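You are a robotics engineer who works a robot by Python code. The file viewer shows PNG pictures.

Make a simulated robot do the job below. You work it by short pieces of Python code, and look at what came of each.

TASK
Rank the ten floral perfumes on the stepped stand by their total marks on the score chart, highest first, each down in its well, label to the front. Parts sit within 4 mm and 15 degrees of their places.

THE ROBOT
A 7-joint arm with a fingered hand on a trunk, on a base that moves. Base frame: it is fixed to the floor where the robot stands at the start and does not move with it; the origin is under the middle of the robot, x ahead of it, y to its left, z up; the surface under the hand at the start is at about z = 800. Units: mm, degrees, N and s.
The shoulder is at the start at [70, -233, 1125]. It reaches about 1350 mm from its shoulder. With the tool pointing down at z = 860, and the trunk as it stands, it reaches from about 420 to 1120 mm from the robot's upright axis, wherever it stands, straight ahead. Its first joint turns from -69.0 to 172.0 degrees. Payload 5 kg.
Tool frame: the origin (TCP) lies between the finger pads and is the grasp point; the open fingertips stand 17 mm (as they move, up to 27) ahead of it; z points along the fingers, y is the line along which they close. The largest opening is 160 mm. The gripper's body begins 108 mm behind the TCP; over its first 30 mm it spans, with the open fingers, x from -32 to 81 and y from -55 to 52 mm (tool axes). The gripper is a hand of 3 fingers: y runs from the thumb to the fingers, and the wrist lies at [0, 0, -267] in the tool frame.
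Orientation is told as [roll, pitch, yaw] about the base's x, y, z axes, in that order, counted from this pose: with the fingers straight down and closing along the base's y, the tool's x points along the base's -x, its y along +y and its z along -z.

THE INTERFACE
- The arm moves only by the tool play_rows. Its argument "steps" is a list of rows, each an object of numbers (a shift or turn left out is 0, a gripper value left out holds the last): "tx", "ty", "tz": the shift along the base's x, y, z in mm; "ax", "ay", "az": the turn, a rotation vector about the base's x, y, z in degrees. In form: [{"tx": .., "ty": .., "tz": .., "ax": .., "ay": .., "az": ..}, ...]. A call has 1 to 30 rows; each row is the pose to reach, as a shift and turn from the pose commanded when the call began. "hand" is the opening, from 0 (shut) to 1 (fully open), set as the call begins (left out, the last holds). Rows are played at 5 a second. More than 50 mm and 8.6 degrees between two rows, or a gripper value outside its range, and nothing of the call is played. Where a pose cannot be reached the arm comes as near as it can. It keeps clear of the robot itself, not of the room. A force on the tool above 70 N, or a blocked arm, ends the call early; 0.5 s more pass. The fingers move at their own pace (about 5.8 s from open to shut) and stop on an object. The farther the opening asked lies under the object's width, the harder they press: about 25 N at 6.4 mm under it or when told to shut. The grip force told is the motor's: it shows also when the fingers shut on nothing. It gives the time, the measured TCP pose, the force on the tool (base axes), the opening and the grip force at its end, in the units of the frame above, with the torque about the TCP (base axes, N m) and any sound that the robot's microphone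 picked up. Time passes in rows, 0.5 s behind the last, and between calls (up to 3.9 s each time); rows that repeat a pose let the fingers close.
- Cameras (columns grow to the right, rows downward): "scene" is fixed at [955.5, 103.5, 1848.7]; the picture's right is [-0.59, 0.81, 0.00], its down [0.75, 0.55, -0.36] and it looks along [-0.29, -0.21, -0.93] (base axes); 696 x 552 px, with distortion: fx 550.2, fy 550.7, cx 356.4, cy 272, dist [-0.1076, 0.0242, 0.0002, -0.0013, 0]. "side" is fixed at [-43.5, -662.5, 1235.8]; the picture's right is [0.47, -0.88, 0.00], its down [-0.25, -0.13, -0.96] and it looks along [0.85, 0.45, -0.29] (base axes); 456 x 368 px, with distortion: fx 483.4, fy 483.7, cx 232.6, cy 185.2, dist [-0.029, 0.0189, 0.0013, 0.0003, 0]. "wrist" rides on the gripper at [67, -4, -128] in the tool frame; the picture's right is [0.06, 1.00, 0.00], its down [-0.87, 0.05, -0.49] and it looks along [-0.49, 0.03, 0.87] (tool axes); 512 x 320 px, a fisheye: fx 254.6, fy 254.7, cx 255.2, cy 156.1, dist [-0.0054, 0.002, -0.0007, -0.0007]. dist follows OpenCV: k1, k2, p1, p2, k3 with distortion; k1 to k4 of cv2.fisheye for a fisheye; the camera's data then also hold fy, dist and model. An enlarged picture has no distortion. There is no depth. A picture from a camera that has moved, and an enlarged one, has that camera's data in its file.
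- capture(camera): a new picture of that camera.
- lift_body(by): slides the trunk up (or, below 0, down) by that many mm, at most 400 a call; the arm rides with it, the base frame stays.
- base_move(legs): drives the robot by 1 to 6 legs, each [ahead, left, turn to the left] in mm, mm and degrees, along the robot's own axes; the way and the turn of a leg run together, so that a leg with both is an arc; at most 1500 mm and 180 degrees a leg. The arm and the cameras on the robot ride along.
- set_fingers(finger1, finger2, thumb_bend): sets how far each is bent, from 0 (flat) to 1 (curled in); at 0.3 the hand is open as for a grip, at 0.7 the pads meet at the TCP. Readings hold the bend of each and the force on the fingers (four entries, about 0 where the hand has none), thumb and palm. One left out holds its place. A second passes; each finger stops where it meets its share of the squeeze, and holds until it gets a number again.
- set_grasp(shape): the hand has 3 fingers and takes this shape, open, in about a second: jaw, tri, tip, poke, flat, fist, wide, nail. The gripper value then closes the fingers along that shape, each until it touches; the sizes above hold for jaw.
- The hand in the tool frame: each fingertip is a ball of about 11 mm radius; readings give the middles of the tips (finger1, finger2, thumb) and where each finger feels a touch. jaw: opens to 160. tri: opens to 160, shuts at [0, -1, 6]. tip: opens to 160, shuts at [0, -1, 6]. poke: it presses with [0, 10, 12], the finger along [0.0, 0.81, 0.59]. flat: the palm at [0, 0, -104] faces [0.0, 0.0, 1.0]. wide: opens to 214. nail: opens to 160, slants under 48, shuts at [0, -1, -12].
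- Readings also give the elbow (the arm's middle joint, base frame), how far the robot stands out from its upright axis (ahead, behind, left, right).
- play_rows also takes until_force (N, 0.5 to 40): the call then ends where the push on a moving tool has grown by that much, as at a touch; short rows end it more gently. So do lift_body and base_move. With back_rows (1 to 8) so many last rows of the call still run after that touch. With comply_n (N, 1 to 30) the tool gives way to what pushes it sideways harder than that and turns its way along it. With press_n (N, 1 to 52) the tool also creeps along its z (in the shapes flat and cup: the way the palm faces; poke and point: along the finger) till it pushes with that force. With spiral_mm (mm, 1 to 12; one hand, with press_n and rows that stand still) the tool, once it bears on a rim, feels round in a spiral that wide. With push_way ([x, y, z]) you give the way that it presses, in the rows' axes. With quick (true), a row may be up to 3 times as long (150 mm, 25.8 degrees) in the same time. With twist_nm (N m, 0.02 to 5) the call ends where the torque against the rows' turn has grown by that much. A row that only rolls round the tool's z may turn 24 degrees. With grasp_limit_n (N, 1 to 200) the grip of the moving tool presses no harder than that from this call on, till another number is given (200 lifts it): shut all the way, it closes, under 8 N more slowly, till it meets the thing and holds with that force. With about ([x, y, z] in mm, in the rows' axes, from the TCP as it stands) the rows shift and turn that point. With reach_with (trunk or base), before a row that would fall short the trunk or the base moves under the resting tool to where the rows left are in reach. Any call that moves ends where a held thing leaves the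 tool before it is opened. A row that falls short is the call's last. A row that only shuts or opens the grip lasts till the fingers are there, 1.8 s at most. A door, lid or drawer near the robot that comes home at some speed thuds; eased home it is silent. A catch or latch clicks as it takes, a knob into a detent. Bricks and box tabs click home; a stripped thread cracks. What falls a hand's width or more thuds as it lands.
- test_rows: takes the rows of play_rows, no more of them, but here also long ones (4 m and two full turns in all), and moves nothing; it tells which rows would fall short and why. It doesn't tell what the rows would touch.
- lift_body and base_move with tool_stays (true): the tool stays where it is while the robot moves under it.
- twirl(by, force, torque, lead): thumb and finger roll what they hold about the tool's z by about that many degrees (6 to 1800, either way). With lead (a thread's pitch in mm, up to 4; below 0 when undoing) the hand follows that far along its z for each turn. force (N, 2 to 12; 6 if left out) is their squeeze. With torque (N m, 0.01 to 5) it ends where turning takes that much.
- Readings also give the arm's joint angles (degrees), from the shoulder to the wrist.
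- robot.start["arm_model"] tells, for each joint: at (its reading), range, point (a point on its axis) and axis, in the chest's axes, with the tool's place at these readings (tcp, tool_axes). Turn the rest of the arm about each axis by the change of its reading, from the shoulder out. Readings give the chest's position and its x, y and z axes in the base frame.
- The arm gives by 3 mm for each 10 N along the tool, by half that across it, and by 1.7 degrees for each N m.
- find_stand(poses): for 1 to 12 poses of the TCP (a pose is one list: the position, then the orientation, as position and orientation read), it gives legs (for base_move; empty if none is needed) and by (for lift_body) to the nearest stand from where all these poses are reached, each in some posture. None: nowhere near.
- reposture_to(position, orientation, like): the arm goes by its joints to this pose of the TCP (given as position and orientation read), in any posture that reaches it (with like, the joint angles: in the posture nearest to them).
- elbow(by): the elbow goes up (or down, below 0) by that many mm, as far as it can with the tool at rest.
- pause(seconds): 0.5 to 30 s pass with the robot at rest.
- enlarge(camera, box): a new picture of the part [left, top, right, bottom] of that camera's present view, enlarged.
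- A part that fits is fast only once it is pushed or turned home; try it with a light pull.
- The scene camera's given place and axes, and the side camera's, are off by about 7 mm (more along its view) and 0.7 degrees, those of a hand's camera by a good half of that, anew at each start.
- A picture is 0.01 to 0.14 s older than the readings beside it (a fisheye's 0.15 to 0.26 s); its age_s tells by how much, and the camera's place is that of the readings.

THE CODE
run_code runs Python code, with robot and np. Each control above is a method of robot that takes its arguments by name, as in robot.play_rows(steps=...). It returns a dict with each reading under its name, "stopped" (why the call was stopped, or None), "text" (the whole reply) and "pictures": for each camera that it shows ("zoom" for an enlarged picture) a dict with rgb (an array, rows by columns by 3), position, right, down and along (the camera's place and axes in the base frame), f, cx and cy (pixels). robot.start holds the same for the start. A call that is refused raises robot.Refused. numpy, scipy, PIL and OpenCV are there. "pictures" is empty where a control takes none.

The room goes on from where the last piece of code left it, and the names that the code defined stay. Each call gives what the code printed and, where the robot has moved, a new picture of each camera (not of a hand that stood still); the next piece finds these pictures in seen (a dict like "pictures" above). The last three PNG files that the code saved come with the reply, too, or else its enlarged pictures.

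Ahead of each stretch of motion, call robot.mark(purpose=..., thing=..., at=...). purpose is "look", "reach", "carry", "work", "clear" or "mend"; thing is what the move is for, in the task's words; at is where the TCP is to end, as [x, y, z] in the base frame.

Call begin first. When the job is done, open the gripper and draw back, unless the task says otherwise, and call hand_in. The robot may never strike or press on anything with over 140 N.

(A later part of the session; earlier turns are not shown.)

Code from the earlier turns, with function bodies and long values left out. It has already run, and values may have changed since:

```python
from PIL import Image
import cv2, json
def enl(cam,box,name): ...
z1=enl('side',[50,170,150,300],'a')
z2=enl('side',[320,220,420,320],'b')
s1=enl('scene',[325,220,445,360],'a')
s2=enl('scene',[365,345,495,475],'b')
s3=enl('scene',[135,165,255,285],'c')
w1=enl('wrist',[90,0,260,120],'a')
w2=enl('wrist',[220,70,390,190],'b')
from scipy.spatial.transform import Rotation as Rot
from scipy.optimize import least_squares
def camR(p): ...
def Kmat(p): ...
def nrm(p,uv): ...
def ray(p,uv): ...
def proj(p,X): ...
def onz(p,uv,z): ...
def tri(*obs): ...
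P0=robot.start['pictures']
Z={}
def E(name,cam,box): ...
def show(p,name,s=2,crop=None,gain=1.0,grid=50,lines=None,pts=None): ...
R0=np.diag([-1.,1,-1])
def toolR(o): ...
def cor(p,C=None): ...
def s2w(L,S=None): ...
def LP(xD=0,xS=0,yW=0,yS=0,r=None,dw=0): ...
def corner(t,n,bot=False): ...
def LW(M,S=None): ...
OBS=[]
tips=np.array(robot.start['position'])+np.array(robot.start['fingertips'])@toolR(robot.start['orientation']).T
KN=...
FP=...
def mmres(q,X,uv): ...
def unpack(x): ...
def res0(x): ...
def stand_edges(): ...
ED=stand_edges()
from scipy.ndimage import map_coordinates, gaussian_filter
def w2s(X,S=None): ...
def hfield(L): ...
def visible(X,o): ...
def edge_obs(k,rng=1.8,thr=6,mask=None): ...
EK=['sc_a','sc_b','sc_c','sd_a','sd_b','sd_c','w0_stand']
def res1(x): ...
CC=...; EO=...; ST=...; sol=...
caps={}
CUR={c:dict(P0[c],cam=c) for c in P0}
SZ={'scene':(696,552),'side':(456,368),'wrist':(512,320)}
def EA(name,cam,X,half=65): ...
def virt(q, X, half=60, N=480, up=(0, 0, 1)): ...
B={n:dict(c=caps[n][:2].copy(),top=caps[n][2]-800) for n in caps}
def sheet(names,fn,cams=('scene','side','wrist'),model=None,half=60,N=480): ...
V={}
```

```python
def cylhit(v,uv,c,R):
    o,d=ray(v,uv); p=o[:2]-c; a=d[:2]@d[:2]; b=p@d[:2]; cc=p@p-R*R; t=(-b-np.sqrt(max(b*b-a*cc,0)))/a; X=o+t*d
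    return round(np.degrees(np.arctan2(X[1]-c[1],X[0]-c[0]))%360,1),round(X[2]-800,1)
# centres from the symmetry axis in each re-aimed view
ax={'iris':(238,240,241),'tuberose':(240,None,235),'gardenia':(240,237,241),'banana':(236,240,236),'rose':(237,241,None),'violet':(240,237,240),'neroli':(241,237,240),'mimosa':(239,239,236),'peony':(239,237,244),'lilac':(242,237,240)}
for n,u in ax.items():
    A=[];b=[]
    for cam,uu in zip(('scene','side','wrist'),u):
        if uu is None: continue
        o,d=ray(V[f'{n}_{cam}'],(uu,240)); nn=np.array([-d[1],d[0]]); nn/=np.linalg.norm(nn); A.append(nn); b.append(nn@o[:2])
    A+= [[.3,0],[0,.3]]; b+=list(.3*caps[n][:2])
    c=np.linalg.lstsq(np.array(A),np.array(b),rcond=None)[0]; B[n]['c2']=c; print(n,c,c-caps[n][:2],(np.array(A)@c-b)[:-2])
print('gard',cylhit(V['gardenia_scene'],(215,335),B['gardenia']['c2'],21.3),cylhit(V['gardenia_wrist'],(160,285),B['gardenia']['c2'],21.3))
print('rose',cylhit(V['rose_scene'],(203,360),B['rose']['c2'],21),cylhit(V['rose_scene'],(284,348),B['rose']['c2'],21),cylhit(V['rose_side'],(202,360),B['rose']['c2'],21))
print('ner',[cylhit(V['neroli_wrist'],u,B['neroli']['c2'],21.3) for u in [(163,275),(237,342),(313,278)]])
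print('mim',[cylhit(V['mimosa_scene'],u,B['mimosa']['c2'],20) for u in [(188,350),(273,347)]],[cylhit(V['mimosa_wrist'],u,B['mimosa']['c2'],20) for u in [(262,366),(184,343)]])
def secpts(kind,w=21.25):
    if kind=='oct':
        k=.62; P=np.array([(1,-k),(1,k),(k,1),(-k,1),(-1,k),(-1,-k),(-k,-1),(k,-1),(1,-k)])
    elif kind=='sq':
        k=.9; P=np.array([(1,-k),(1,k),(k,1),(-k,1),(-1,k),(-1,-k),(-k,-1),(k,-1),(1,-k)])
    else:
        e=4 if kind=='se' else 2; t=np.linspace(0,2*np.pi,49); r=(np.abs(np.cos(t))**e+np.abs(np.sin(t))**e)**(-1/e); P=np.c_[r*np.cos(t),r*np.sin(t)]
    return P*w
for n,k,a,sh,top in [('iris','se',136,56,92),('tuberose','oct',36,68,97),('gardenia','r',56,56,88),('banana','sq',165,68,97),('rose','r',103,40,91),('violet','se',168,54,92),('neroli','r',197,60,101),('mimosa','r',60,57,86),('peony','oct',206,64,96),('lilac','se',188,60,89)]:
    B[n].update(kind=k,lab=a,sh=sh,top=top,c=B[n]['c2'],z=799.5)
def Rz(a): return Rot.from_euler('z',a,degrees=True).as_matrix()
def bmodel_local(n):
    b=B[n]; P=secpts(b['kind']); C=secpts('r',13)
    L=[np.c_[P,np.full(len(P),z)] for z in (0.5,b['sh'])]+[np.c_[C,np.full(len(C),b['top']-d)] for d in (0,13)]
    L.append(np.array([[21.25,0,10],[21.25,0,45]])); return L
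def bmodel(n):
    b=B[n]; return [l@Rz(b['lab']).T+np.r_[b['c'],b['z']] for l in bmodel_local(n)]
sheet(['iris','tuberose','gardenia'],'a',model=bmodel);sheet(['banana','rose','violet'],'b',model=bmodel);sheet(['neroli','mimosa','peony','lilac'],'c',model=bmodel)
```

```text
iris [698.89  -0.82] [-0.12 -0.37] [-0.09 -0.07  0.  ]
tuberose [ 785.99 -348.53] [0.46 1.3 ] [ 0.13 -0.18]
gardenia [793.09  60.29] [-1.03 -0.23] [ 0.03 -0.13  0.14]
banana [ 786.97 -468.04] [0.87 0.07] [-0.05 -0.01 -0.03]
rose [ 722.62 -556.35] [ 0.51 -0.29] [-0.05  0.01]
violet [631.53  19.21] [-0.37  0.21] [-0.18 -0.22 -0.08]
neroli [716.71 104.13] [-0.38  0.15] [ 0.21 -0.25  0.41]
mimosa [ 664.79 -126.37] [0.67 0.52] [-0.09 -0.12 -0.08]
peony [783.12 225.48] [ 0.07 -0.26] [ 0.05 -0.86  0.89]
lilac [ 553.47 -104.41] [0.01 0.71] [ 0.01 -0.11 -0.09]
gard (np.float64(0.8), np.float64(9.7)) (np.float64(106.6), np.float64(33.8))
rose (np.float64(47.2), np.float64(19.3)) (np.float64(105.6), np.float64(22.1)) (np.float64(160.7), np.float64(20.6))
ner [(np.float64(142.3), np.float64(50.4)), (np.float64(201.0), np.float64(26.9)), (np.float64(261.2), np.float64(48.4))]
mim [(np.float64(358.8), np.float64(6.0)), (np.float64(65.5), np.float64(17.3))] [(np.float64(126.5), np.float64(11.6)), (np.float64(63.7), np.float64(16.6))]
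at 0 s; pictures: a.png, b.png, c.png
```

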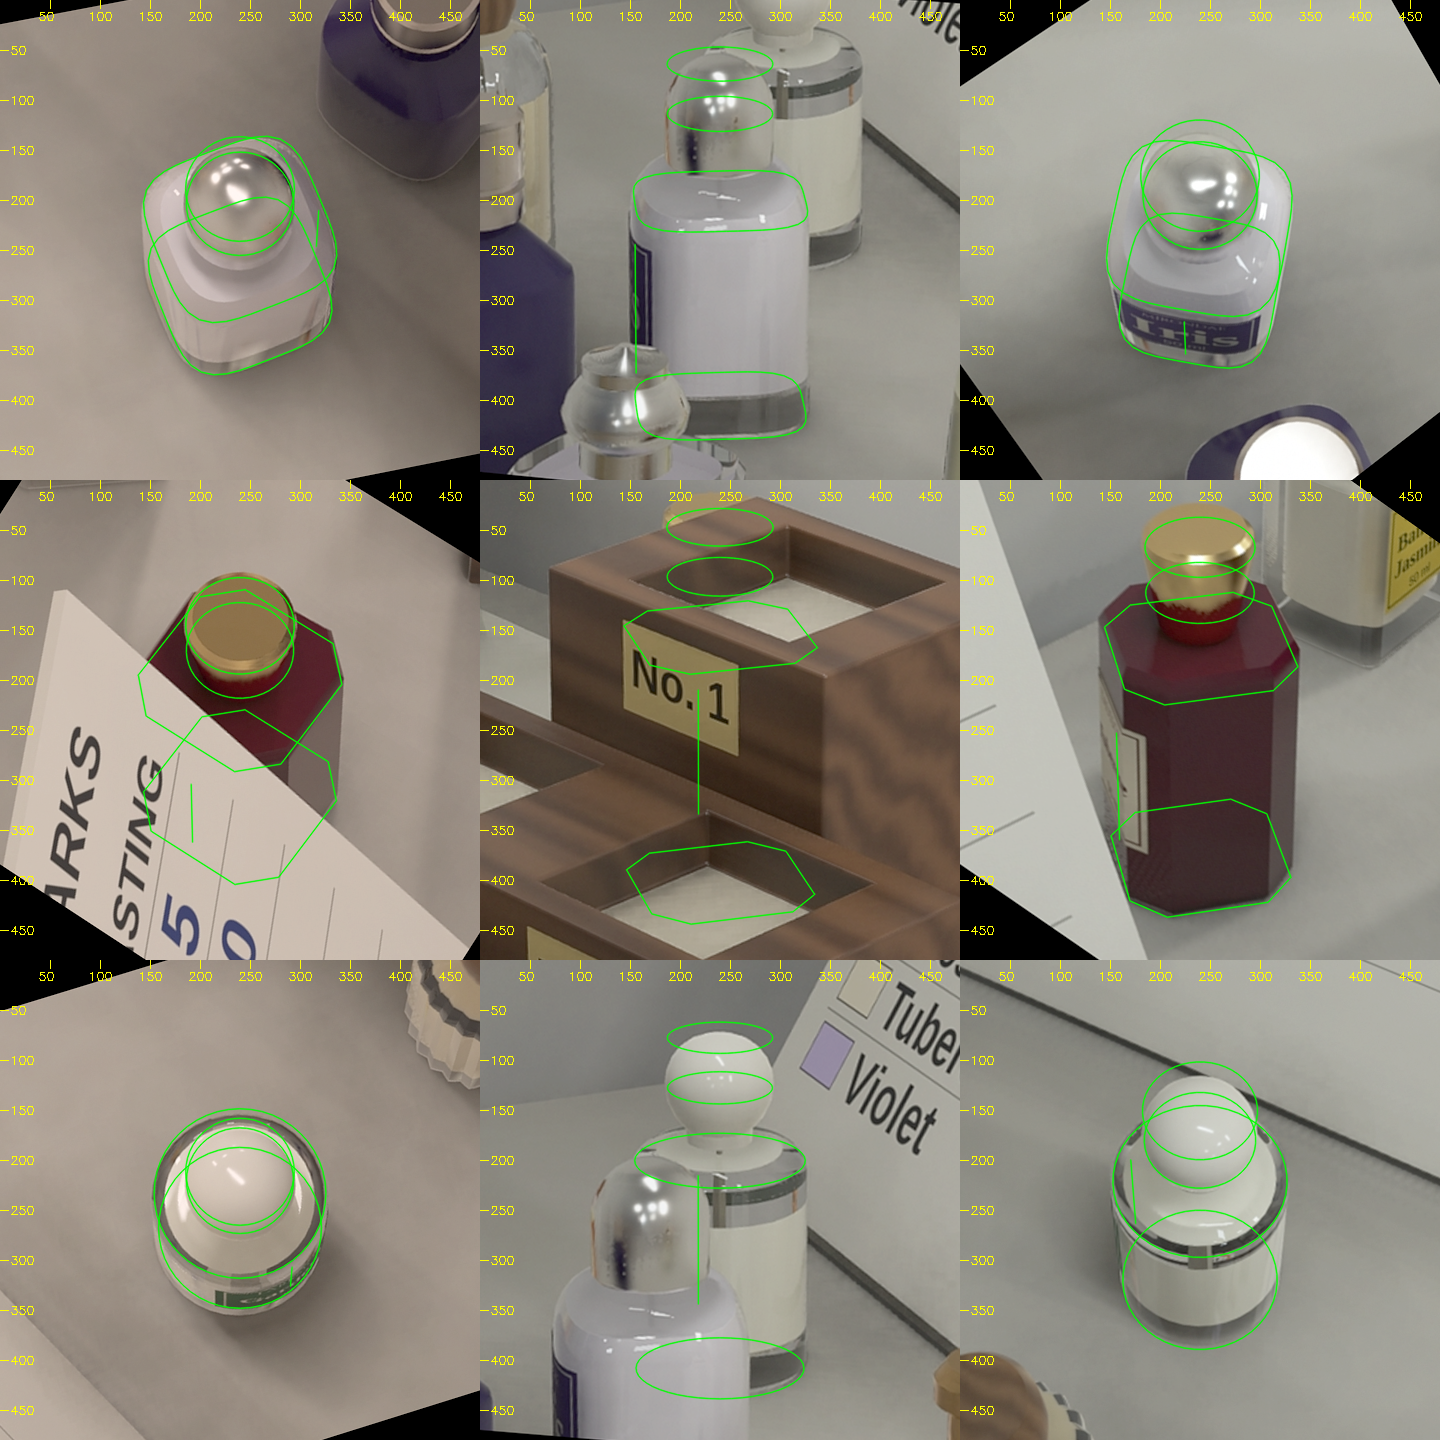

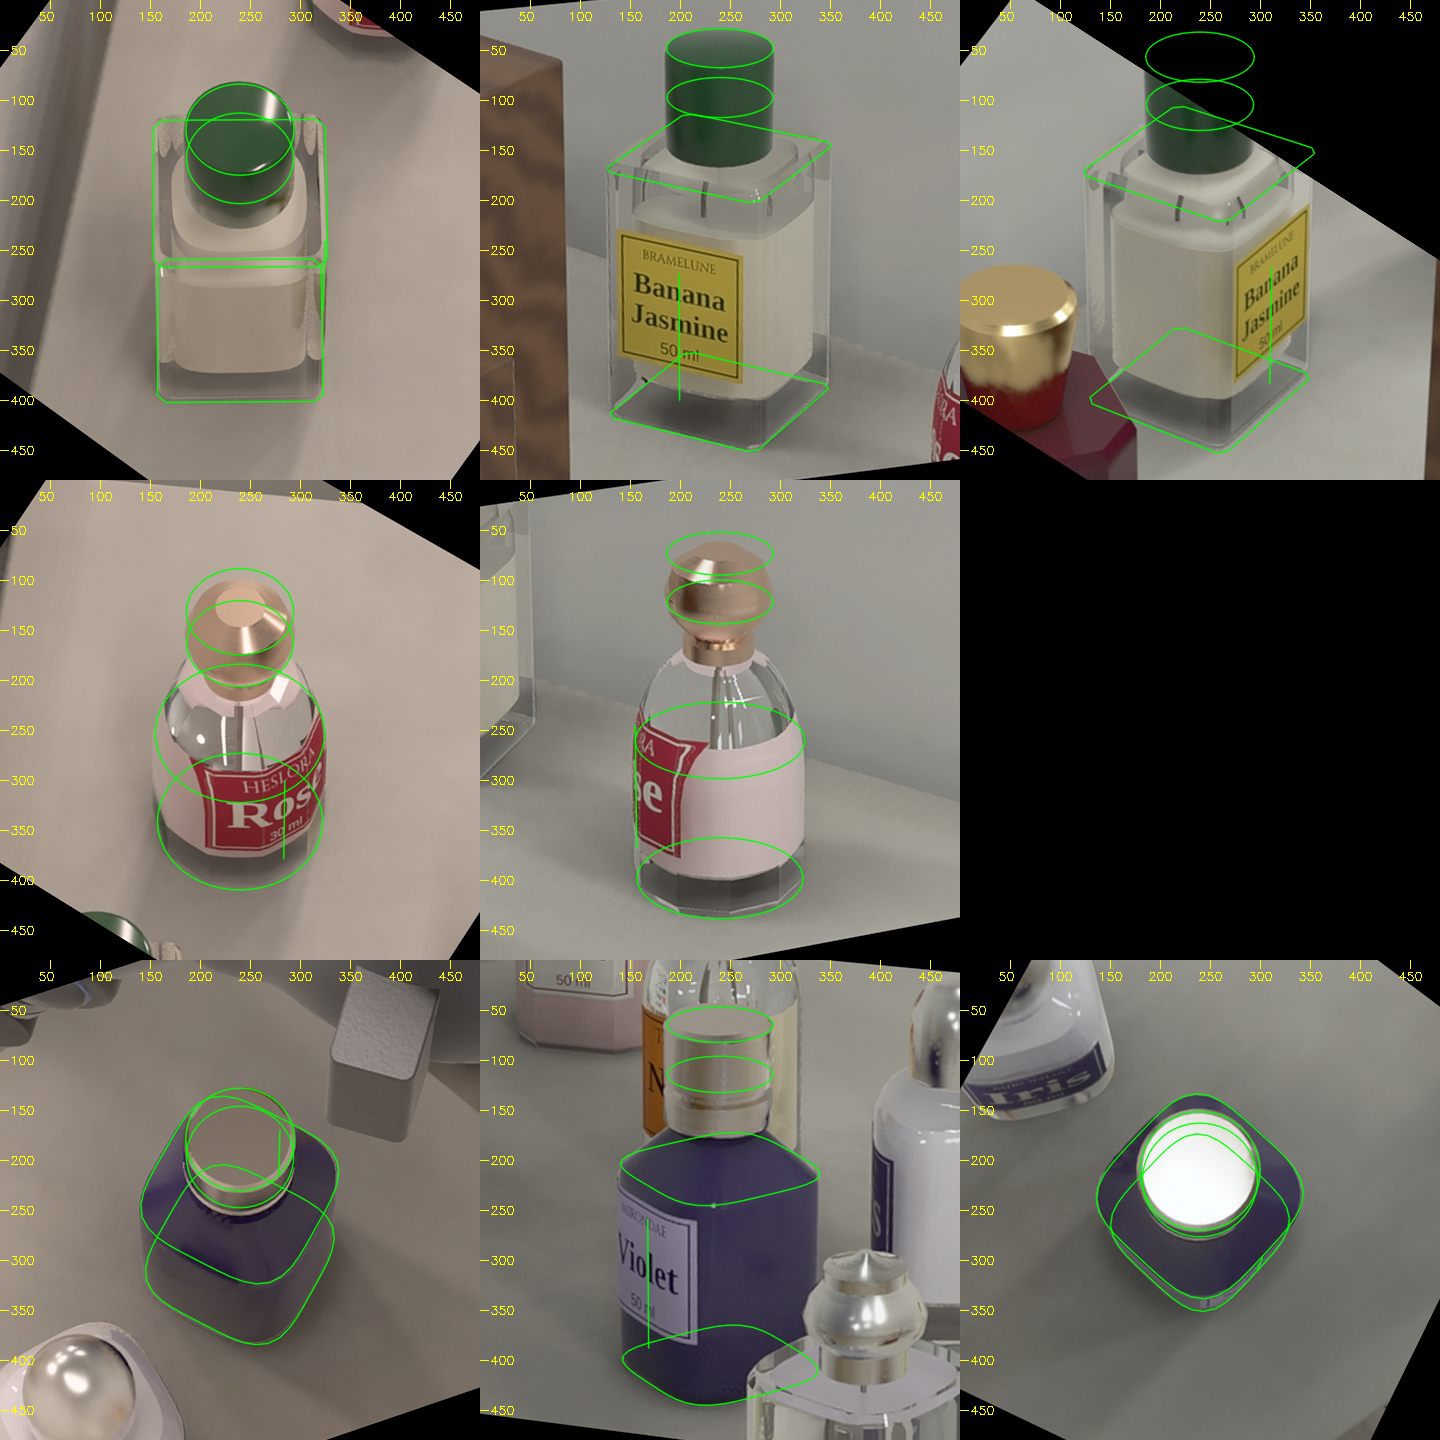

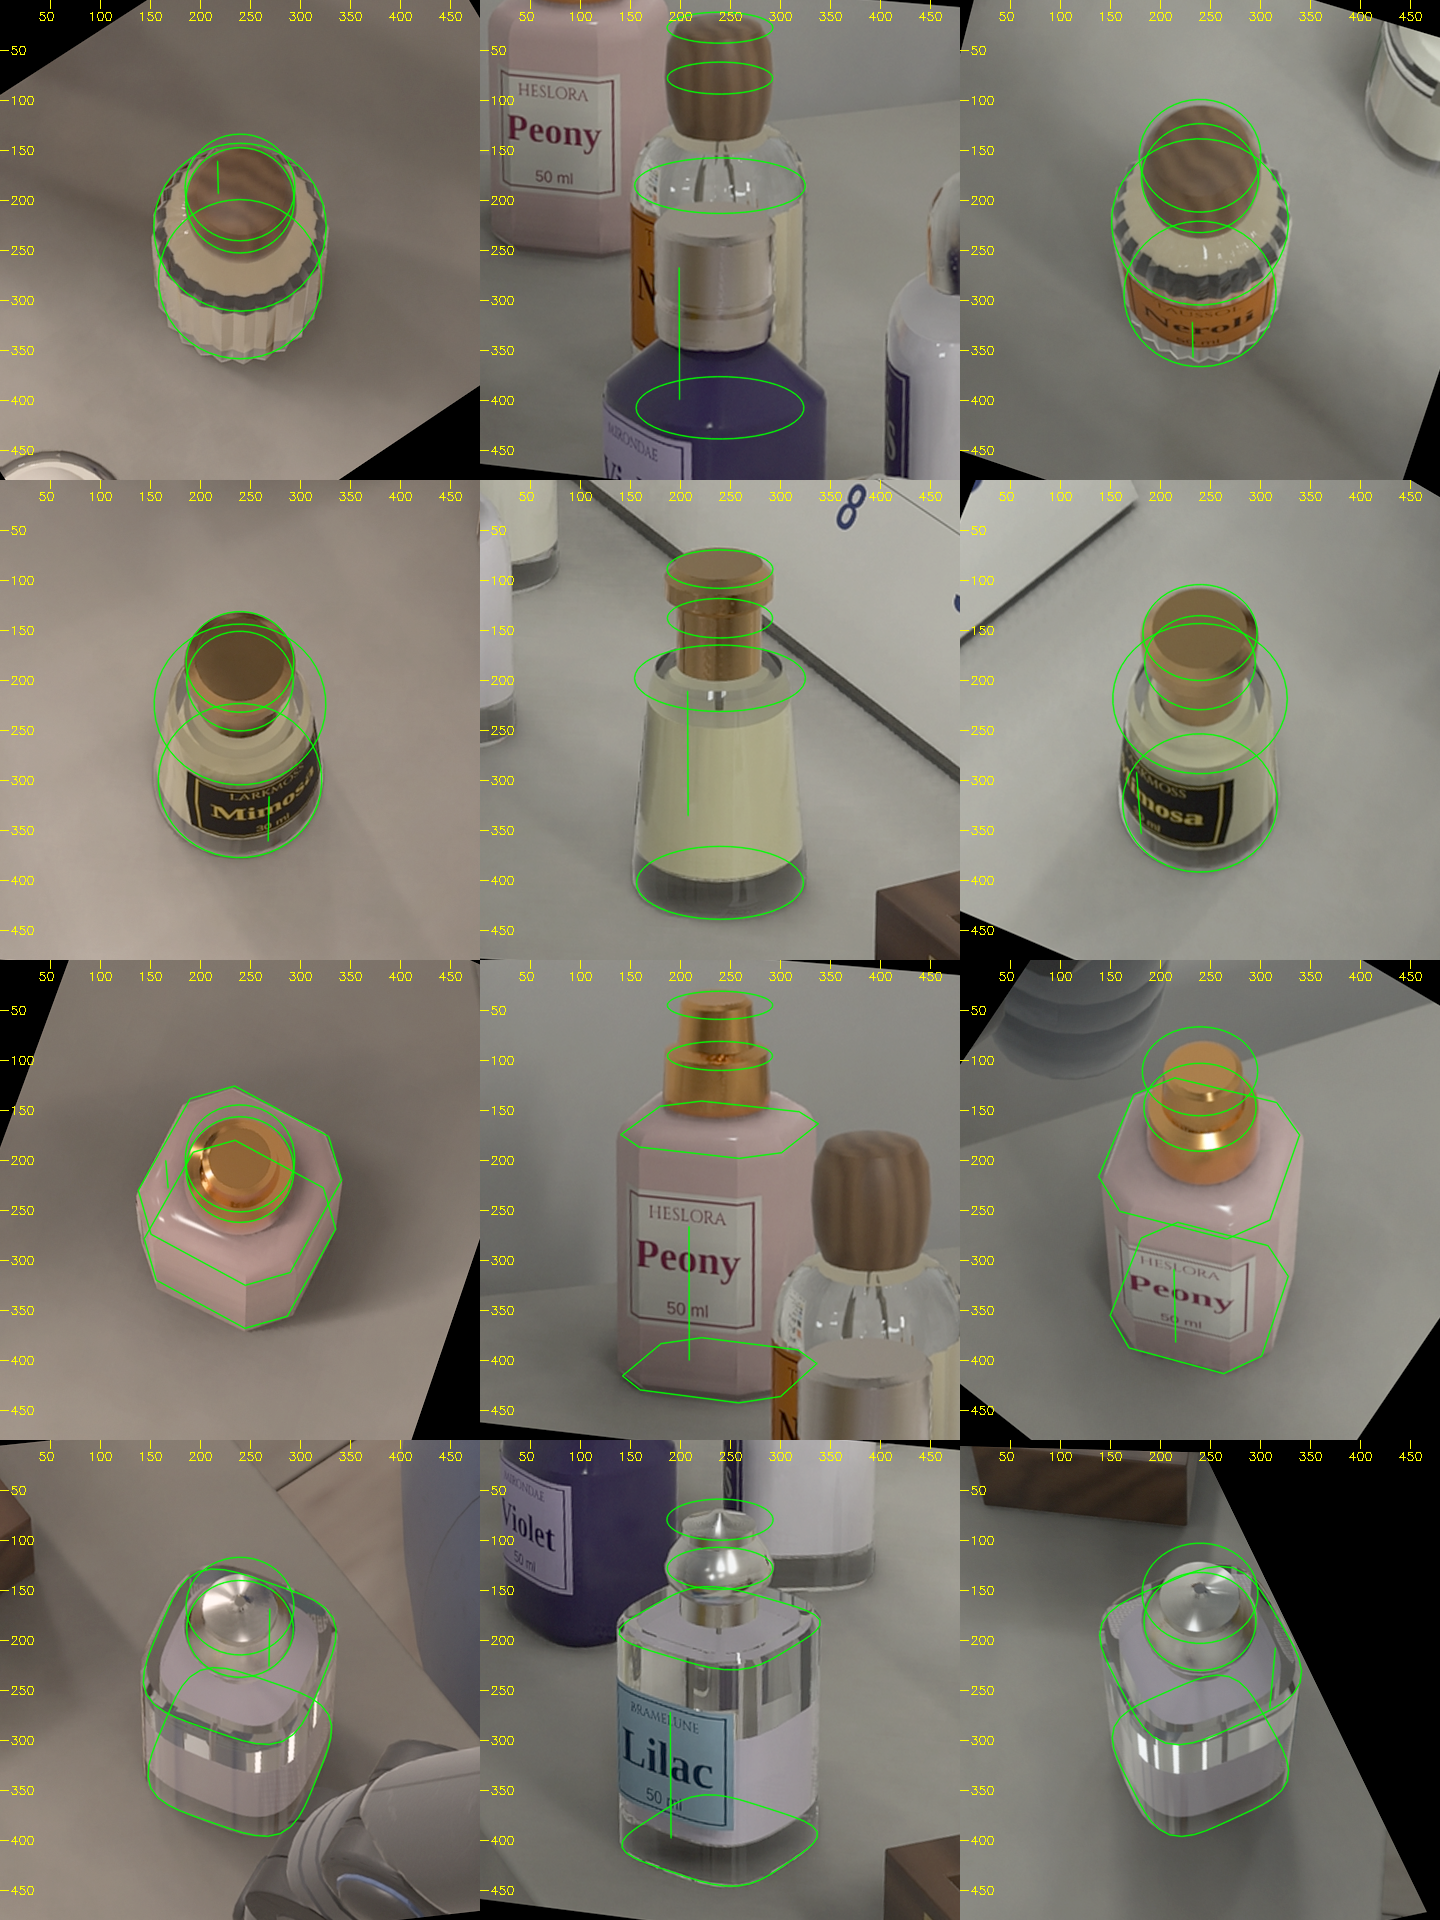

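```python
B['gardenia']['lab']=57;B['rose']['lab']=104;B['neroli']['lab']=201;B['mimosa']['lab']=63.5
B['tuberose'].update(c=np.array([786.9,-346.8]),sh=72,top=100)
RANK=['iris','tuberose','gardenia','banana','rose','violet','neroli','mimosa','peony','lilac']
NAME=dict(zip(RANK,['Iris','Tuberose','Gardenia','Banana Jasmine','Rose','Violet','Neroli','Mimosa','Peony','Lilac']))
def well(i):
    t=[1,2,2,3,3,3,4,4,4,4][i-1]; j=i-1-t*(t-1)//2
    return LW(LP(xD=4-t+.5,yW=(t-1)/2-j,r=4-t,dw=1))
for i in range(1,11): print(i,RANK[i-1],well(i),'bottle in stand frame',w2s(np.r_[B[RANK[i-1]]['c'],800]))
sc,sd=cor(CUR['scene']),cor(CUR['side'])
TR=tri((sc,(191.5,267.5)),(sd,(272,129)));TL=tri((sc,(305,533)),(sd,(174,107)));print('chart',TR,w2s(TR[0]),TL,w2s(TL[0]))
print('chart bottom',w2s(onz(sc,(299,283),803)),w2s(onz(sc,(395,482),803)), 'prop',w2s(onz(sd,(256,231),800)))
print('table',[w2s(onz(sc,u,800)) for u in [(128,180),(313,96),(539,447)]])
a=w2s(onz(sc,(560,433),0));b=w2s(onz(sc,(690,370),0));print('left wall',a,b)
o,d=ray(sd,(166,50));o2=w2s(o);d2=w2s(o+d)-o2;print('corner',o2+d2*(a[1]-o2[1])/d2[1])
LAST=robot.start
def pose(): return np.array(LAST['position'],float),Rot.from_euler('xyz',LAST['orientation'],degrees=True)
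def row(p,R):
    p0,Rr=pose(); d=np.array(p)-p0; v=np.degrees((R*Rr.inv()).as_rotvec())
    return dict(zip(('tx','ty','tz','ax','ay','az'),[round(float(x),3) for x in np.r_[d,v]]))
RY=lambda y:Rot.from_euler('z',y,degrees=True)
for n,y0,y1 in [('iris',-44,-25),('tuberose',36,155),('tuberose',-144,-25),('gardenia',57,155),('gardenia',-123,-25),('banana',-15,-25),('rose',-76,-25),('violet',-12,-25),('neroli',21,-25),('mimosa',63,155),('mimosa',-116,-25),('peony',26,-25),('lilac',8,-25)]:
    w=well(RANK.index(n)+1);c=B[n]['c']
    r=robot.test_rows(steps=[row(np.r_[c,1000],RY(y0)),row(np.r_[c,860],RY(y0)),row(np.r_[c,1060],RY(y0)),row(np.r_[w[:2],1060],RY(y1)),row(w+[0,0,60],RY(y1))])
    print(n,y0,r['text'])
```

```text
1 iris [ 662.94 -410.96  923.89] bottle in stand frame [ 75.57 386.85   0.72]
2 tuberose [ 623.53 -349.16  888.83] bottle in stand frame [301.68 110.58   0.72]
3 gardenia [ 590.25 -420.43  888.83] bottle in stand frame [135.07 482.07   0.72]
4 banana [ 584.12 -287.35  853.77] bottle in stand frame [353.03   0.76   0.72]
5 rose [ 550.84 -358.63  853.77] bottle in stand frame [ 332.08 -106.49    0.72]
6 violet [ 517.56 -429.9   853.77] bottle in stand frame [  6.06 376.5    0.72]
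7 neroli [ 544.71 -225.55  818.71] bottle in stand frame [ 47.32 489.48   0.72]
8 mimosa [ 511.43 -296.82  818.71] bottle in stand frame [ 97.78 258.66   0.72]
9 peony [ 478.15 -368.1   818.71] bottle in stand frame [ 56.15 627.54   0.72]
10 lilac [ 444.87 -439.37  818.71] bottle in stand frame [-12.38 231.46   0.72]
chart (array([ 845.49, -285.46, 1064.42]), [0.8, 0.8]) [328.82 190.95 265.14] (array([1039.37,   84.94, 1063.33]), [0.2, 0.2]) [347.8  608.59 264.04]
chart bottom [175.66 195.54   3.72] [199.48 616.56   3.72] prop [378.13 291.16   0.72]
table [array([ 399.19, -212.47,    0.72]), array([ -65.25, -208.03,    0.72]), array([-61.14, 696.6 ,   0.72])]
left wall [-388.73  775.74 -799.28] [-915.91  841.87 -799.28]
corner [423.6  775.74 410.07]
iris -44 every row is in reach
fingertips at the last pose, as now bent (base frame): [[687.0, -322.0, 978.0], [714.0, -334.0, 979.0], [623.0, -493.0, 981.0]]
tuberose 36 every row is in reach
fingertips at the last pose, as now bent (base frame): [[598.0, -436.0, 943.0], [571.0, -423.0, 943.0], [662.0, -264.0, 945.0]]
tuberose -144 would fall short: row 1, 2, 3, 4 (row 1: joint 5, 7 at its end (1 is at the shoulder); short by 79.0 mm and 27.0 degrees; another posture of the arm reaches the last pose; with reach_with the robot looks for a place from which the rows are in reach)
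fingertips at the last pose, as now bent (base frame): [[647.0, -260.0, 943.0], [674.0, -273.0, 943.0], [584.0, -431.0, 945.0]]
gardenia 57 every row is in reach
fingertips at the last pose, as now bent (base frame): [[565.0, -507.0, 943.0], [538.0, -494.0, 943.0], [628.0, -336.0, 945.0]]
gardenia -123 would fall short: row 1, 2, 3, 4 (row 1: joint 5, 7 at its end (1 is at the shoulder); short by 25.0 mm and 25.0 degrees; another posture of the arm reaches the last pose; with reach_with the robot looks for a place from which the rows are in reach)
fingertips at the last pose, as now bent (base frame): [[614.0, -331.0, 943.0], [641.0, -344.0, 943.0], [551.0, -502.0, 945.0]]
banana -15 every row is in reach
fingertips at the last pose, as now bent (base frame): [[608.0, -198.0, 908.0], [635.0, -211.0, 908.0], [544.0, -369.0, 910.0]]
rose -76 every row is in reach
fingertips at the last pose, as now bent (base frame): [[574.0, -269.0, 908.0], [602.0, -282.0, 908.0], [511.0, -441.0, 910.0]]
violet -12 every row is in reach
fingertips at the last pose, as now bent (base frame): [[541.0, -341.0, 908.0], [568.0, -353.0, 908.0], [478.0, -512.0, 910.0]]
neroli 21 every row is in reach
fingertips at the last pose, as now bent (base frame): [[568.0, -136.0, 873.0], [596.0, -149.0, 873.0], [505.0, -308.0, 875.0]]
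mimosa 63 every row is in reach
fingertips at the last pose, as now bent (base frame): [[486.0, -383.0, 873.0], [459.0, -371.0, 873.0], [549.0, -212.0, 875.0]]
mimosa -116 would fall short: row 1, 2, 3, 4 (row 1: joint 5, 7 at its end (1 is at the shoulder); short by 41.0 mm and 24.0 degrees; another posture of the arm reaches the last pose; with reach_with the robot looks for a place from which the rows are in reach)
fingertips at the last pose, as now bent (base frame): [[535.0, -208.0, 873.0], [562.0, -220.0, 873.0], [472.0, -379.0, 875.0]]
peony 26 every row is in reach
fingertips at the last pose, as now bent (base frame): [[502.0, -279.0, 873.0], [529.0, -292.0, 873.0], [439.0, -450.0, 875.0]]
lilac 8 would fall short: row 4, 5 (row 4: joint 1, 5 at its end (1 is at the shoulder); short by 47.0 mm and 4.0 degrees; another posture of the arm reaches the last pose; with reach_with the robot looks for a place from which the rows are in reach)
fingertips at the last pose, as now bent (base frame): [[469.0, -350.0, 873.0], [496.0, -363.0, 873.0], [405.0, -521.0, 875.0]]
at 0 s; pictures: scene, wrist, side
```

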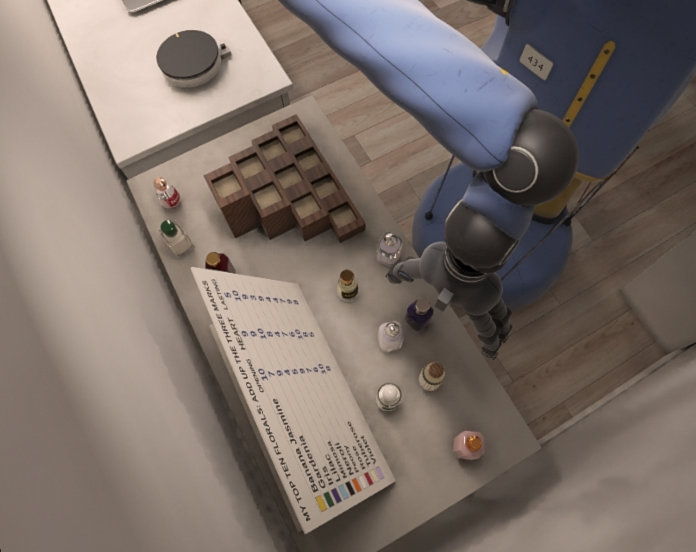

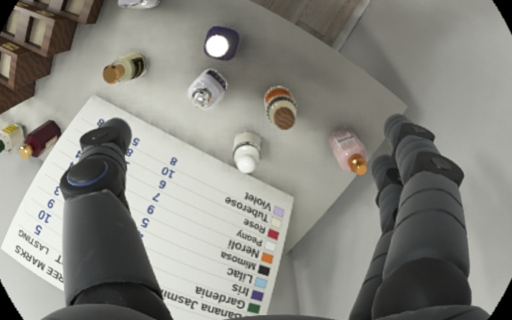

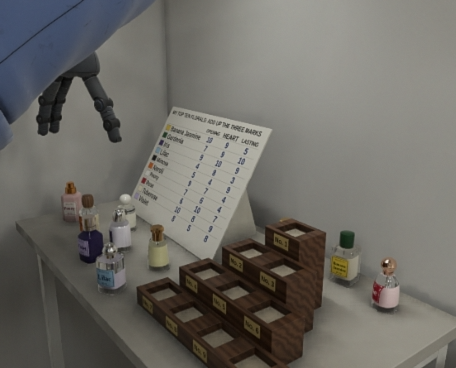

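```python
YAW=[0.0]
def cur6():
    o=np.array(LAST['orientation'],float); o[2]+=360*np.round((YAW[0]-o[2])/360); return np.r_[LAST['position'],o]
def W6(p,yaw,rp=(0,0)): return np.r_[p,rp,yaw].astype(float)
def plan(wps,v=42,w=8.0,blend=50,ramp=2.0,nmin=1,start=None,vz=None):
    P=[cur6() if start is None else start]+[np.array(x,float) for x in wps]; D=[P[0]]
    bl=blend if hasattr(blend,'__len__') else [blend]*len(P)
    def seg(a,b): D.extend(a+(b-a)*t for t in np.linspace(0,1,60)[1:])
    for i in range(1,len(P)-1):
        l0=np.linalg.norm((P[i]-P[i-1])[:3])+1e-6;l1=np.linalg.norm((P[i+1]-P[i])[:3])+1e-6
        a=P[i]+(P[i-1]-P[i])*min(.5,bl[i-1]/l0); b=P[i]+(P[i+1]-P[i])*min(.5,bl[i-1]/l1)
        seg(D[-1],a); D.extend((1-t)**2*a+2*t*(1-t)*P[i]+t*t*b for t in np.linspace(0,1,40)[1:])
    seg(D[-1],P[-1]); D=np.array(D); d=np.diff(D,axis=0)
    s=np.r_[0,np.cumsum(np.maximum(np.linalg.norm(d[:,:3],axis=1)/v,np.linalg.norm(d[:,3:],axis=1)/w)+1e-9)]
    n=max(nmin,1)
    while True:
        k=np.arange(n)+.5; sp=np.minimum(1,np.minimum(k,n-k)/ramp)
        if sp.sum()>=s[-1]: break
        n+=1
    t=np.cumsum(sp)/sp.sum()*s[-1]
    return np.stack([np.interp(t,s,D[:,j]) for j in range(6)],1)
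def torows(T):
    p0,Rr=pose(); out=[]; prev=np.zeros(3)
    for x in T:
        v=np.degrees((Rot.from_euler('xyz',x[3:],degrees=True)*Rr.inv()).as_rotvec()); nv=np.linalg.norm(v)
        if nv>90:
            v2=v*(nv-360)/nv
            if np.linalg.norm(v2-prev)<np.linalg.norm(v-prev): v=v2
        prev=v; out.append(dict(zip(('tx','ty','tz','ax','ay','az'),[round(float(a),3) for a in np.r_[x[:3]-p0,v]])))
    return out
LOG=[]
def after(r):
    global LAST
    LAST=r; LOG.append({k:v for k,v in r.items() if k!='pictures'})
    for c,p in r.get('pictures',{}).items(): CUR[c]=dict(p,cam=c)
    print({k:r.get(k) for k in ('t','stopped','position','orientation','force','wrist_torque','grip_width','grip_force','finger forces','fingertips','joint angles')})
    ex=[k for k in r if k not in robot.start]
    if ex: print({k:r[k] for k in ex})
    return r
def play(T,**kw):
    for i in range(0,len(T),30):
        r=robot.play_rows(steps=torows(T[i:i+30]),**kw); YAW[0]=T[i:i+30][-1][5]; after(r)
        if r['stopped']: break
    return r
def hold(n,**kw): return after(robot.play_rows(steps=[{'tx':0}]*n,**kw))
def mark(p,n,at): robot.mark(purpose=p,thing=NAME[n]+' perfume',at=[round(float(a),1) for a in at[:3]])
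c=B['iris']['c']
mark('reach','iris',np.r_[c,860])
T=plan([W6(np.r_[c,990],-44),W6(np.r_[c,940],-44)],nmin=14); print(len(T))
r=play(T,hand=0.40); print(r['text']); print(r['pictures'].keys())
```

```text
14
{'t': 4.0, 'stopped': None, 'position': [698.0, 1.3, 940.9], 'orientation': [-0.1, 0.1, -44.1], 'force': [0.1, -0.1, 0.5], 'wrist_torque': [-0.02, 0.04, 0.01], 'grip_width': 63.2, 'grip_force': 0.0, 'finger forces': [0.1, 0.1, 0.0, 0.0, 0.2, 0.1], 'fingertips': [[14.8, 41.7, 6.6], [-15.0, 42.5, 5.6], [0.3, -43.7, 5.6]], 'joint angles': [123.5, 19.0, -113.3, 107.7, -69.7, 26.4, 130.9]}
{"joints allow a turn about the tool's z of": [40.0, -310.0]}
t: 4.0
position: [698.0, 1.3, 940.9]
orientation: [-0.1, 0.1, -44.1]
force: [0.1, -0.1, 0.5]
wrist_torque: [-0.02, 0.04, 0.01]
grip_width: 63.2
grip_force: 0.0
shape: jaw
bend: [0.54, 0.54, 0.54]
finger forces: [0.1, 0.1, 0.0, 0.0, 0.2, 0.1]
fingertips: [[14.8, 41.7, 6.6], [-15.0, 42.5, 5.6], [0.3, -43.7, 5.6]]
joint angles: [123.5, 19.0, -113.3, 107.7, -69.7, 26.4, 130.9]
elbow: [530.6, -383.4, 1409.4]
joints allow a turn about the tool's z of: [40.0, -310.0]
trunk travel left (down, up): [-515.0, 425.0]
robot x, y, heading: [-1.3, 0.0, 0.2]
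stands out: [777.0, 280.0, 280.0, 473.0]
chest position: [4.7, -2.3, 1125.8]
chest axes: [[1.0, 0.0, -0.0045], [0.0, 1.0, 0.0025], [0.0045, -0.0025, 1.0]]
dict_keys([])
at 4 s; pictures: scene, wrist, side
```

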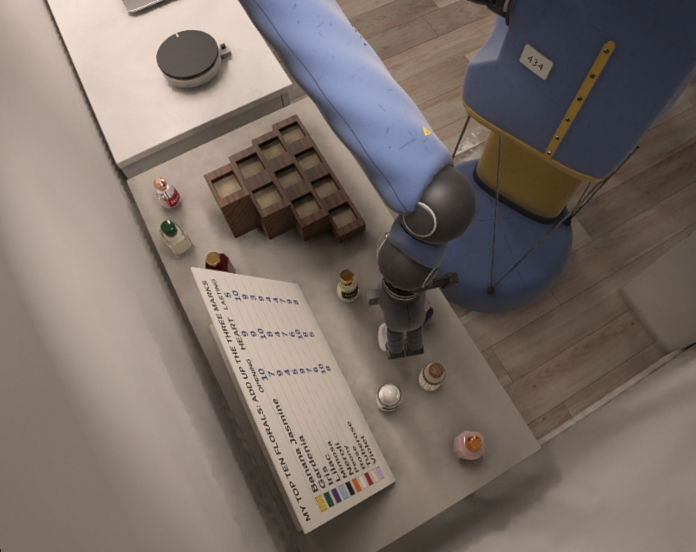

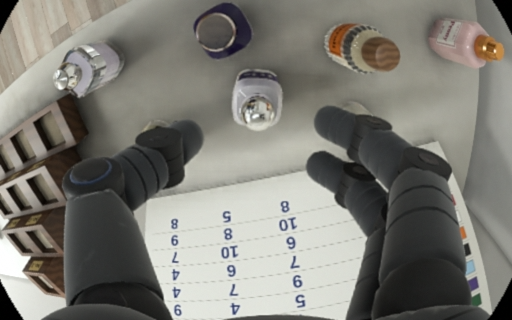

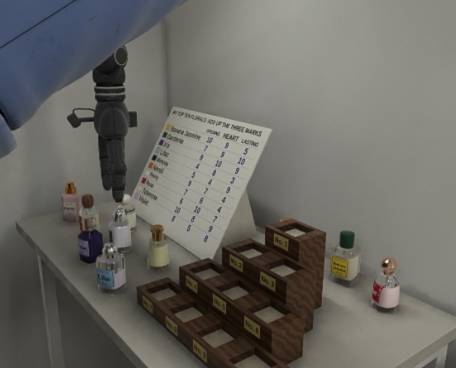

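```python
def sync():
    for c,p in seen.items(): CUR[c]=dict(p,cam=c)
def cap(cam):
    p=robot.capture(camera=cam)['pictures'][cam]; CUR[cam]=dict(p,cam=cam); return CUR[cam]
sync()
def w2t(X,L=None):
    L=L or LAST; return (np.array(X)-L['position'])@toolR(L['orientation'])
def t2w(X,L=None):
    L=L or LAST; return np.array(X,float)@toolR(L['orientation']).T+L['position']
print(w2t(CUR['wrist']['position']),w2t(P0['wrist']['position'],robot.start))
print((camR(CUR['wrist'])@toolR(LAST['orientation'])).round(4).tolist(),(camR(P0['wrist'])@toolR(robot.start['orientation'])).round(4).tolist())
L1=LAST
p=E('w1_all','wrist',[40,0,480,320]); q=cor(p); show(q,'a',2.5,gain=1.8,pts=proj(q,t2w(LAST['fingertips'])),lines=[proj(q,l) for n in ('iris','violet','neroli','lilac') for l in bmodel(n)])
p=E('sd_hand1','side',[55,70,175,215]); q=cor(p); show(q,'b',2.5,gain=1.8,pts=proj(q,t2w(LAST['fingertips'])))
p=E('sc_hand1','scene',[355,260,471,370]); q=cor(p); show(q,'c',1.5,gain=1.8,pts=proj(q,t2w(LAST['fingertips'])))
```

```text
[  67.18   -3.56 -128.38] [  66.63   -3.   -129.18]
[[0.0631, 0.998, 0.0018], [-0.8678, 0.0557, -0.4937], [-0.4928, 0.0297, 0.8697]] [[0.0631, 0.998, -0.0022], [-0.8684, 0.0539, -0.4928], [-0.4917, 0.033, 0.8701]]
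at 4 s; pictures: a.png, b.png, c.png
```

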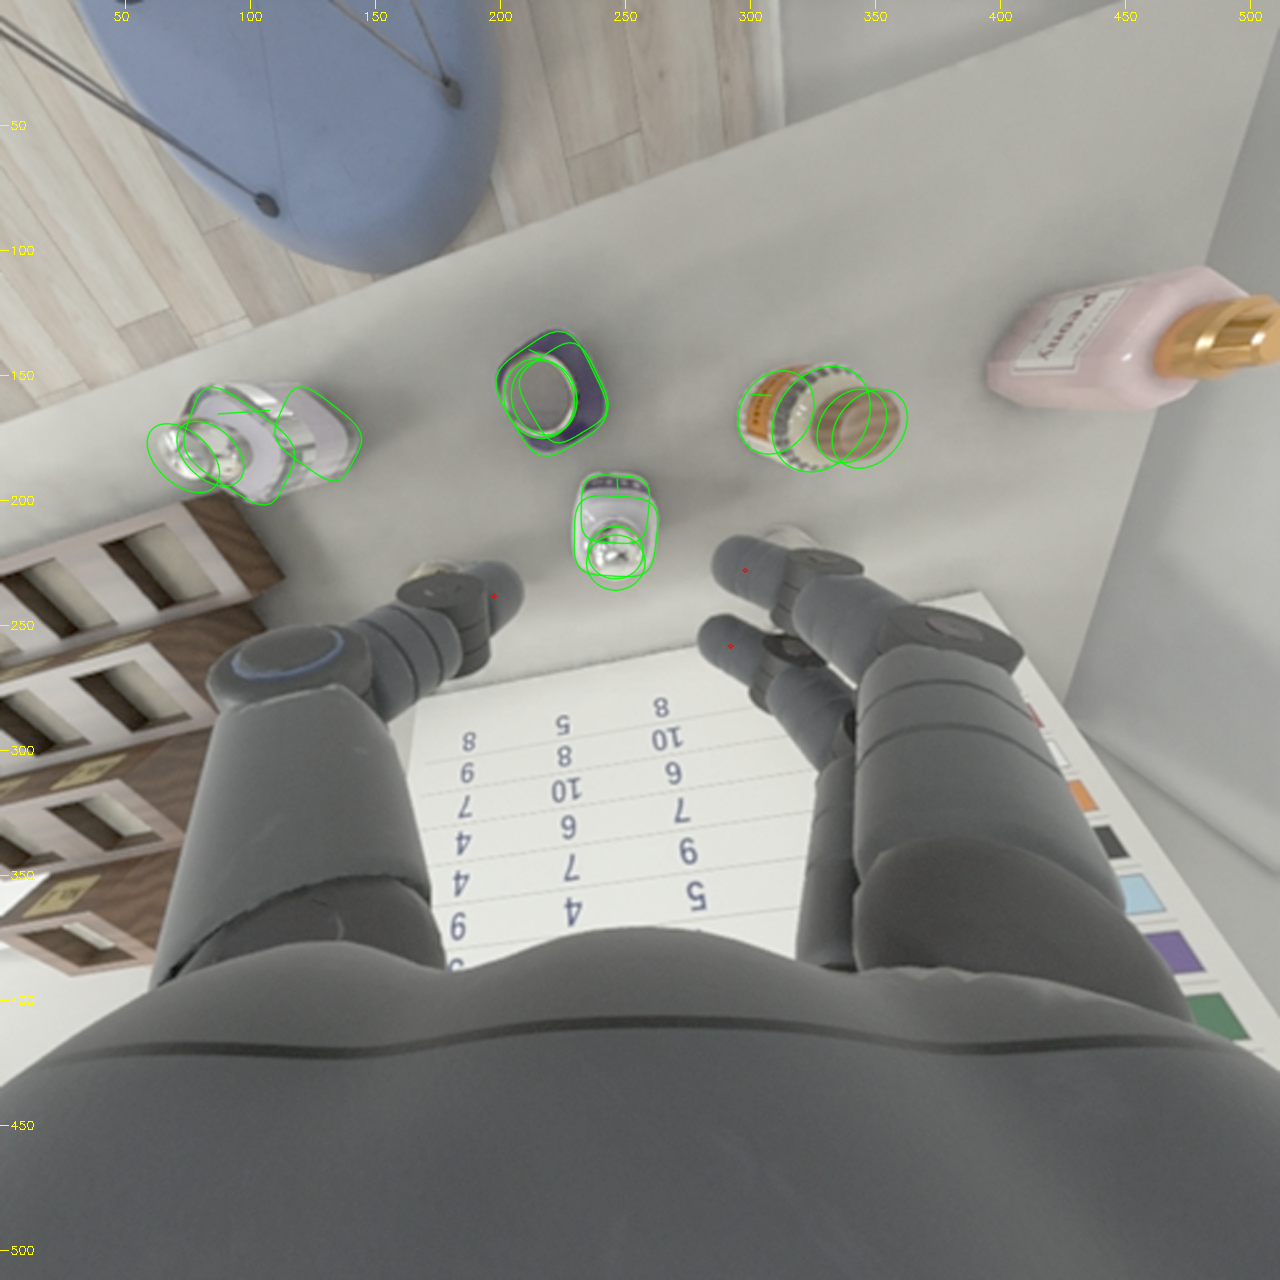

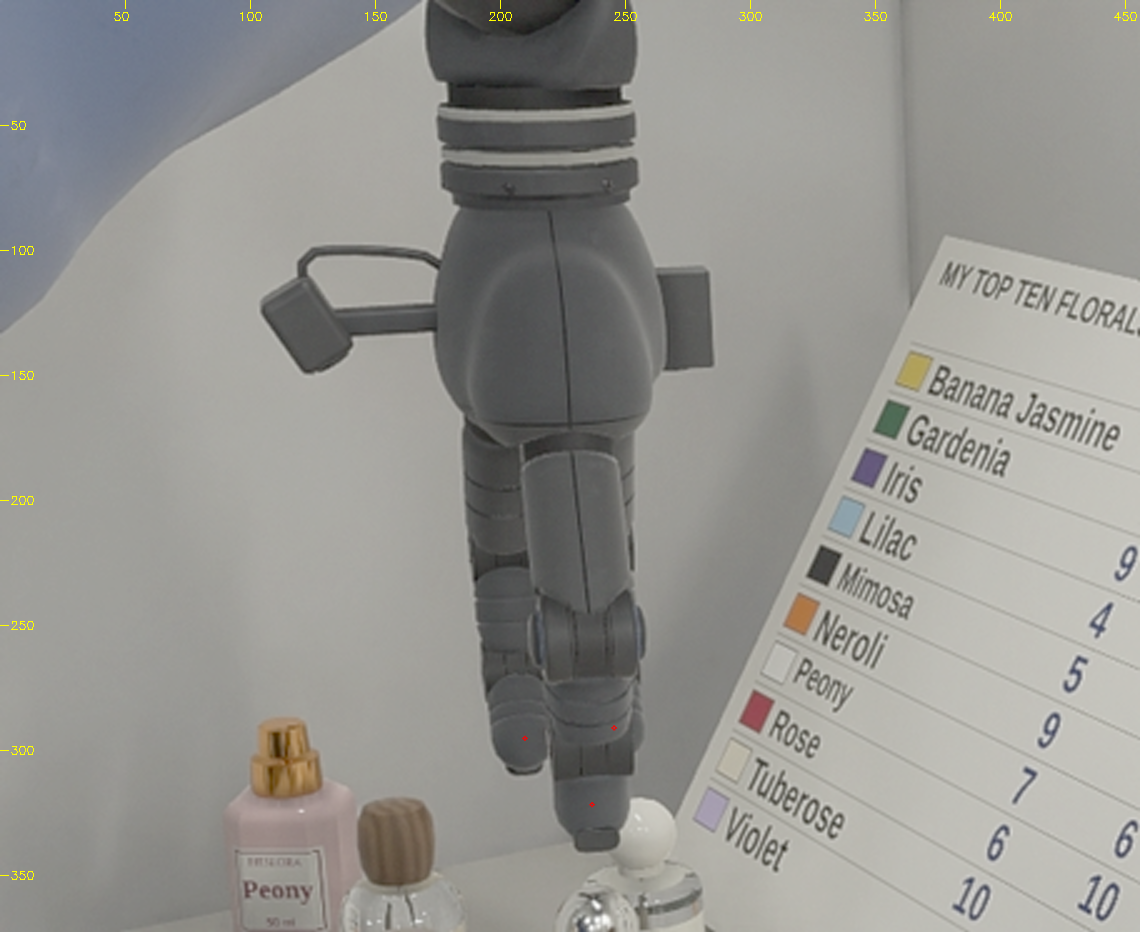

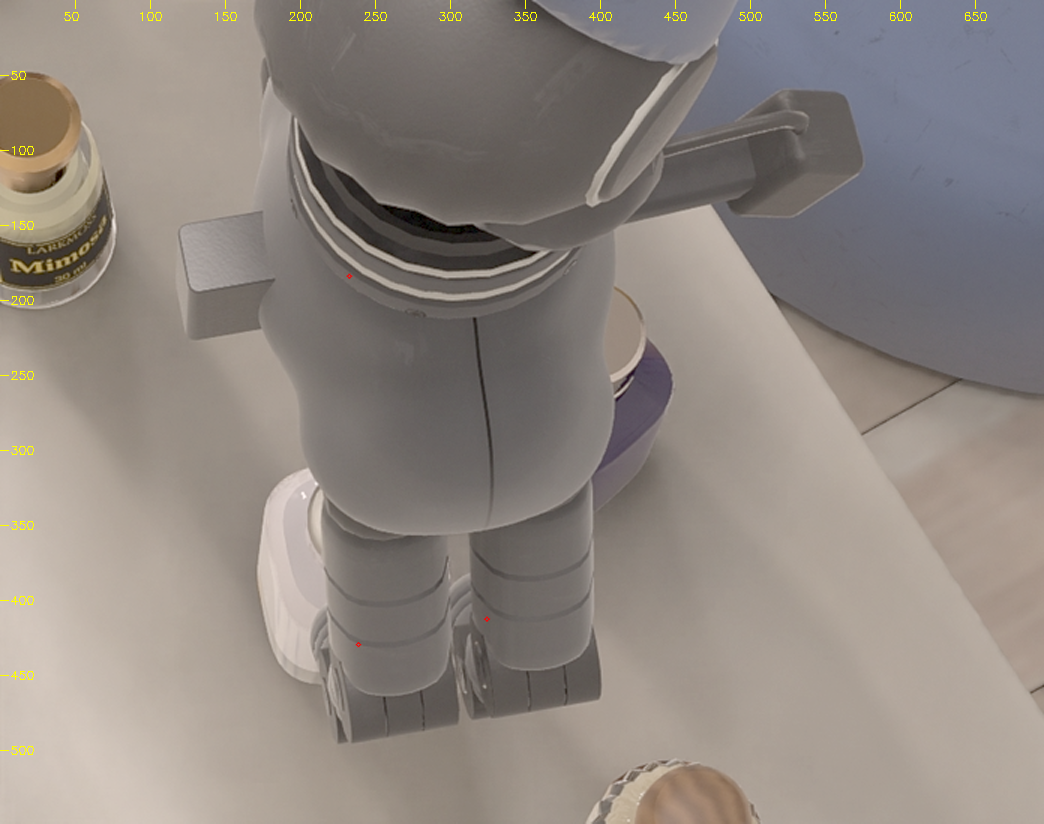

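```python
def onx(q,uv,x,L=None):
    o,d=ray(q,uv); a=w2t(o,L); b=w2t(o+d,L)-a; return a+b*(x-a[0])/b[0]
q=cor(Z['w1_all'])
for n,uv,x in [('th PIP',(289,652),18),('th DIP',(432,594),14),('f1 PIP',(951,629),29),('f1 DIP',(826,560),27),('f2 DIP',(794,648),-3)]: print(n,onx(q,np.array(uv)/2.5,x))
q=cor(Z['sd_hand'])
for n,uv,x in [('th PIP',(607,375),18),('th DIP',(682,543),14),('f1 PIP',(140,340),29),('f1 DIP',(120,493),27),('th base',(490,150),12)]: print('open',n,onx(q,np.array(uv)/2,x,robot.start))
q=cor(Z['sd_hand1'])
def ony(q,uv,y,L=None):
    o,d=ray(q,uv); a=w2t(o,L); b=w2t(o+d,L)-a; return a+b*(y-a[1])/b[1]
for uv in [(713,365),(708,268),(262,308),(312,373)]: print(ony(q,np.array(uv)/2.5,-6))
print(Z['w1_all']['position'],cap('wrist')['position'],cap('wrist')['position'])
print(robot.capture(camera='wrist').keys())
```

```text
th PIP [ 18.   -65.72 -58.87]
th DIP [ 14.   -52.14 -23.14]
f1 PIP [ 29.    62.29 -55.37]
f1 DIP [ 27.    56.76 -13.99]
f2 DIP [ -3.    56.08 -13.6 ]
open th PIP [ 18.   -71.25 -57.5 ]
open th DIP [ 14.   -87.05 -18.86]
open f1 PIP [ 29.    69.94 -58.32]
open f1 DIP [ 27.    85.18 -19.09]
open th base [  12.    -34.25 -107.06]
[ -48.99   -6.   -125.14]
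[ -48.92   -6.   -156.01]
[  85.53   -6.   -148.65]
[  72.72   -6.   -128.17]
[ 647.6   45.5 1069.4] [ 647.6   45.5 1069.4] [ 647.6   45.5 1069.4]
dict_keys(['stopped', 'text', 'taken', 'pictures'])
at 4 s; pictures: none, as the robot has not moved
```

```python
def handmask(L):
    ft=np.array(L['fingertips']); segs=[]
    for t in ft:
        s=np.sign(t[1]); y=abs(t[1]); pip=np.array([t[0],s*(min(71,52+.28*y)),-57]); dip=np.array([t[0],s*(25+.68*y),-18]); base=np.array([t[0],s*34,-107])
        segs+=[(t,dip,17),(dip,pip,19),(pip,base,23)]
    segs.append((np.array([0,-30,-130]),np.array([0,30,-130]),38)); segs.append((np.array([0,0,-130]),np.array([0,0,-400]),45))
    P=np.vstack([t2w(a+(b-a)*np.linspace(0,1,12)[:,None],L) for a,b,r in segs]); Rr=np.repeat([r for a,b,r in segs],12)
    def m(q,X,uv=None):
        o=q['position']; d=X-o; n=np.linalg.norm(d); d=d/n; t=np.clip((P-o)@d,0,n)
        return np.any(np.linalg.norm(P-o-t[:,None]*d,axis=1)<Rr)
    return m
p=E('w1_stand','wrist',[10,95,95,225]); MASK={'w1_stand':handmask(L1)}
EK.append('w1_stand')
q=cor(p); eo=edge_obs('w1_stand',mask=MASK['w1_stand']); show(q,'a',2,gain=1.4,pts=eo[1],lines=[proj(q,[LW(a),LW(b)]) for a,b in ED])
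ims=[]
for n in ('violet','peony','lilac'):
    X=caps[n]; p=EA('w1_'+n,'wrist',X,30); v=virt(cor(p),X,20,400); ims.append(show(v,None,1,gain=1.3,pts=proj(v,X),lines=[proj(v,np.c_[secpts('r',r),np.zeros(49)]+X) for r in (8,12)])); V['w1_'+n]=v
ims2=[]
for i in range(3):
    X=t2w(LAST['fingertips'][i]); p=EA('w1_t%d'%i,'wrist',X,30); v=virt(cor(p),X,20,400,up=-CUR['wrist']['down']); V['w1_t%d'%i]=v
    ims2.append(show(v,None,1,gain=1.8,pts=proj(v,X),lines=[secpts('r',110)+199.5]))
Image.fromarray(np.vstack([np.hstack(ims),np.hstack(ims2)])).save('b.png')
```

```text
at 4 s; pictures: a.png, b.png
```

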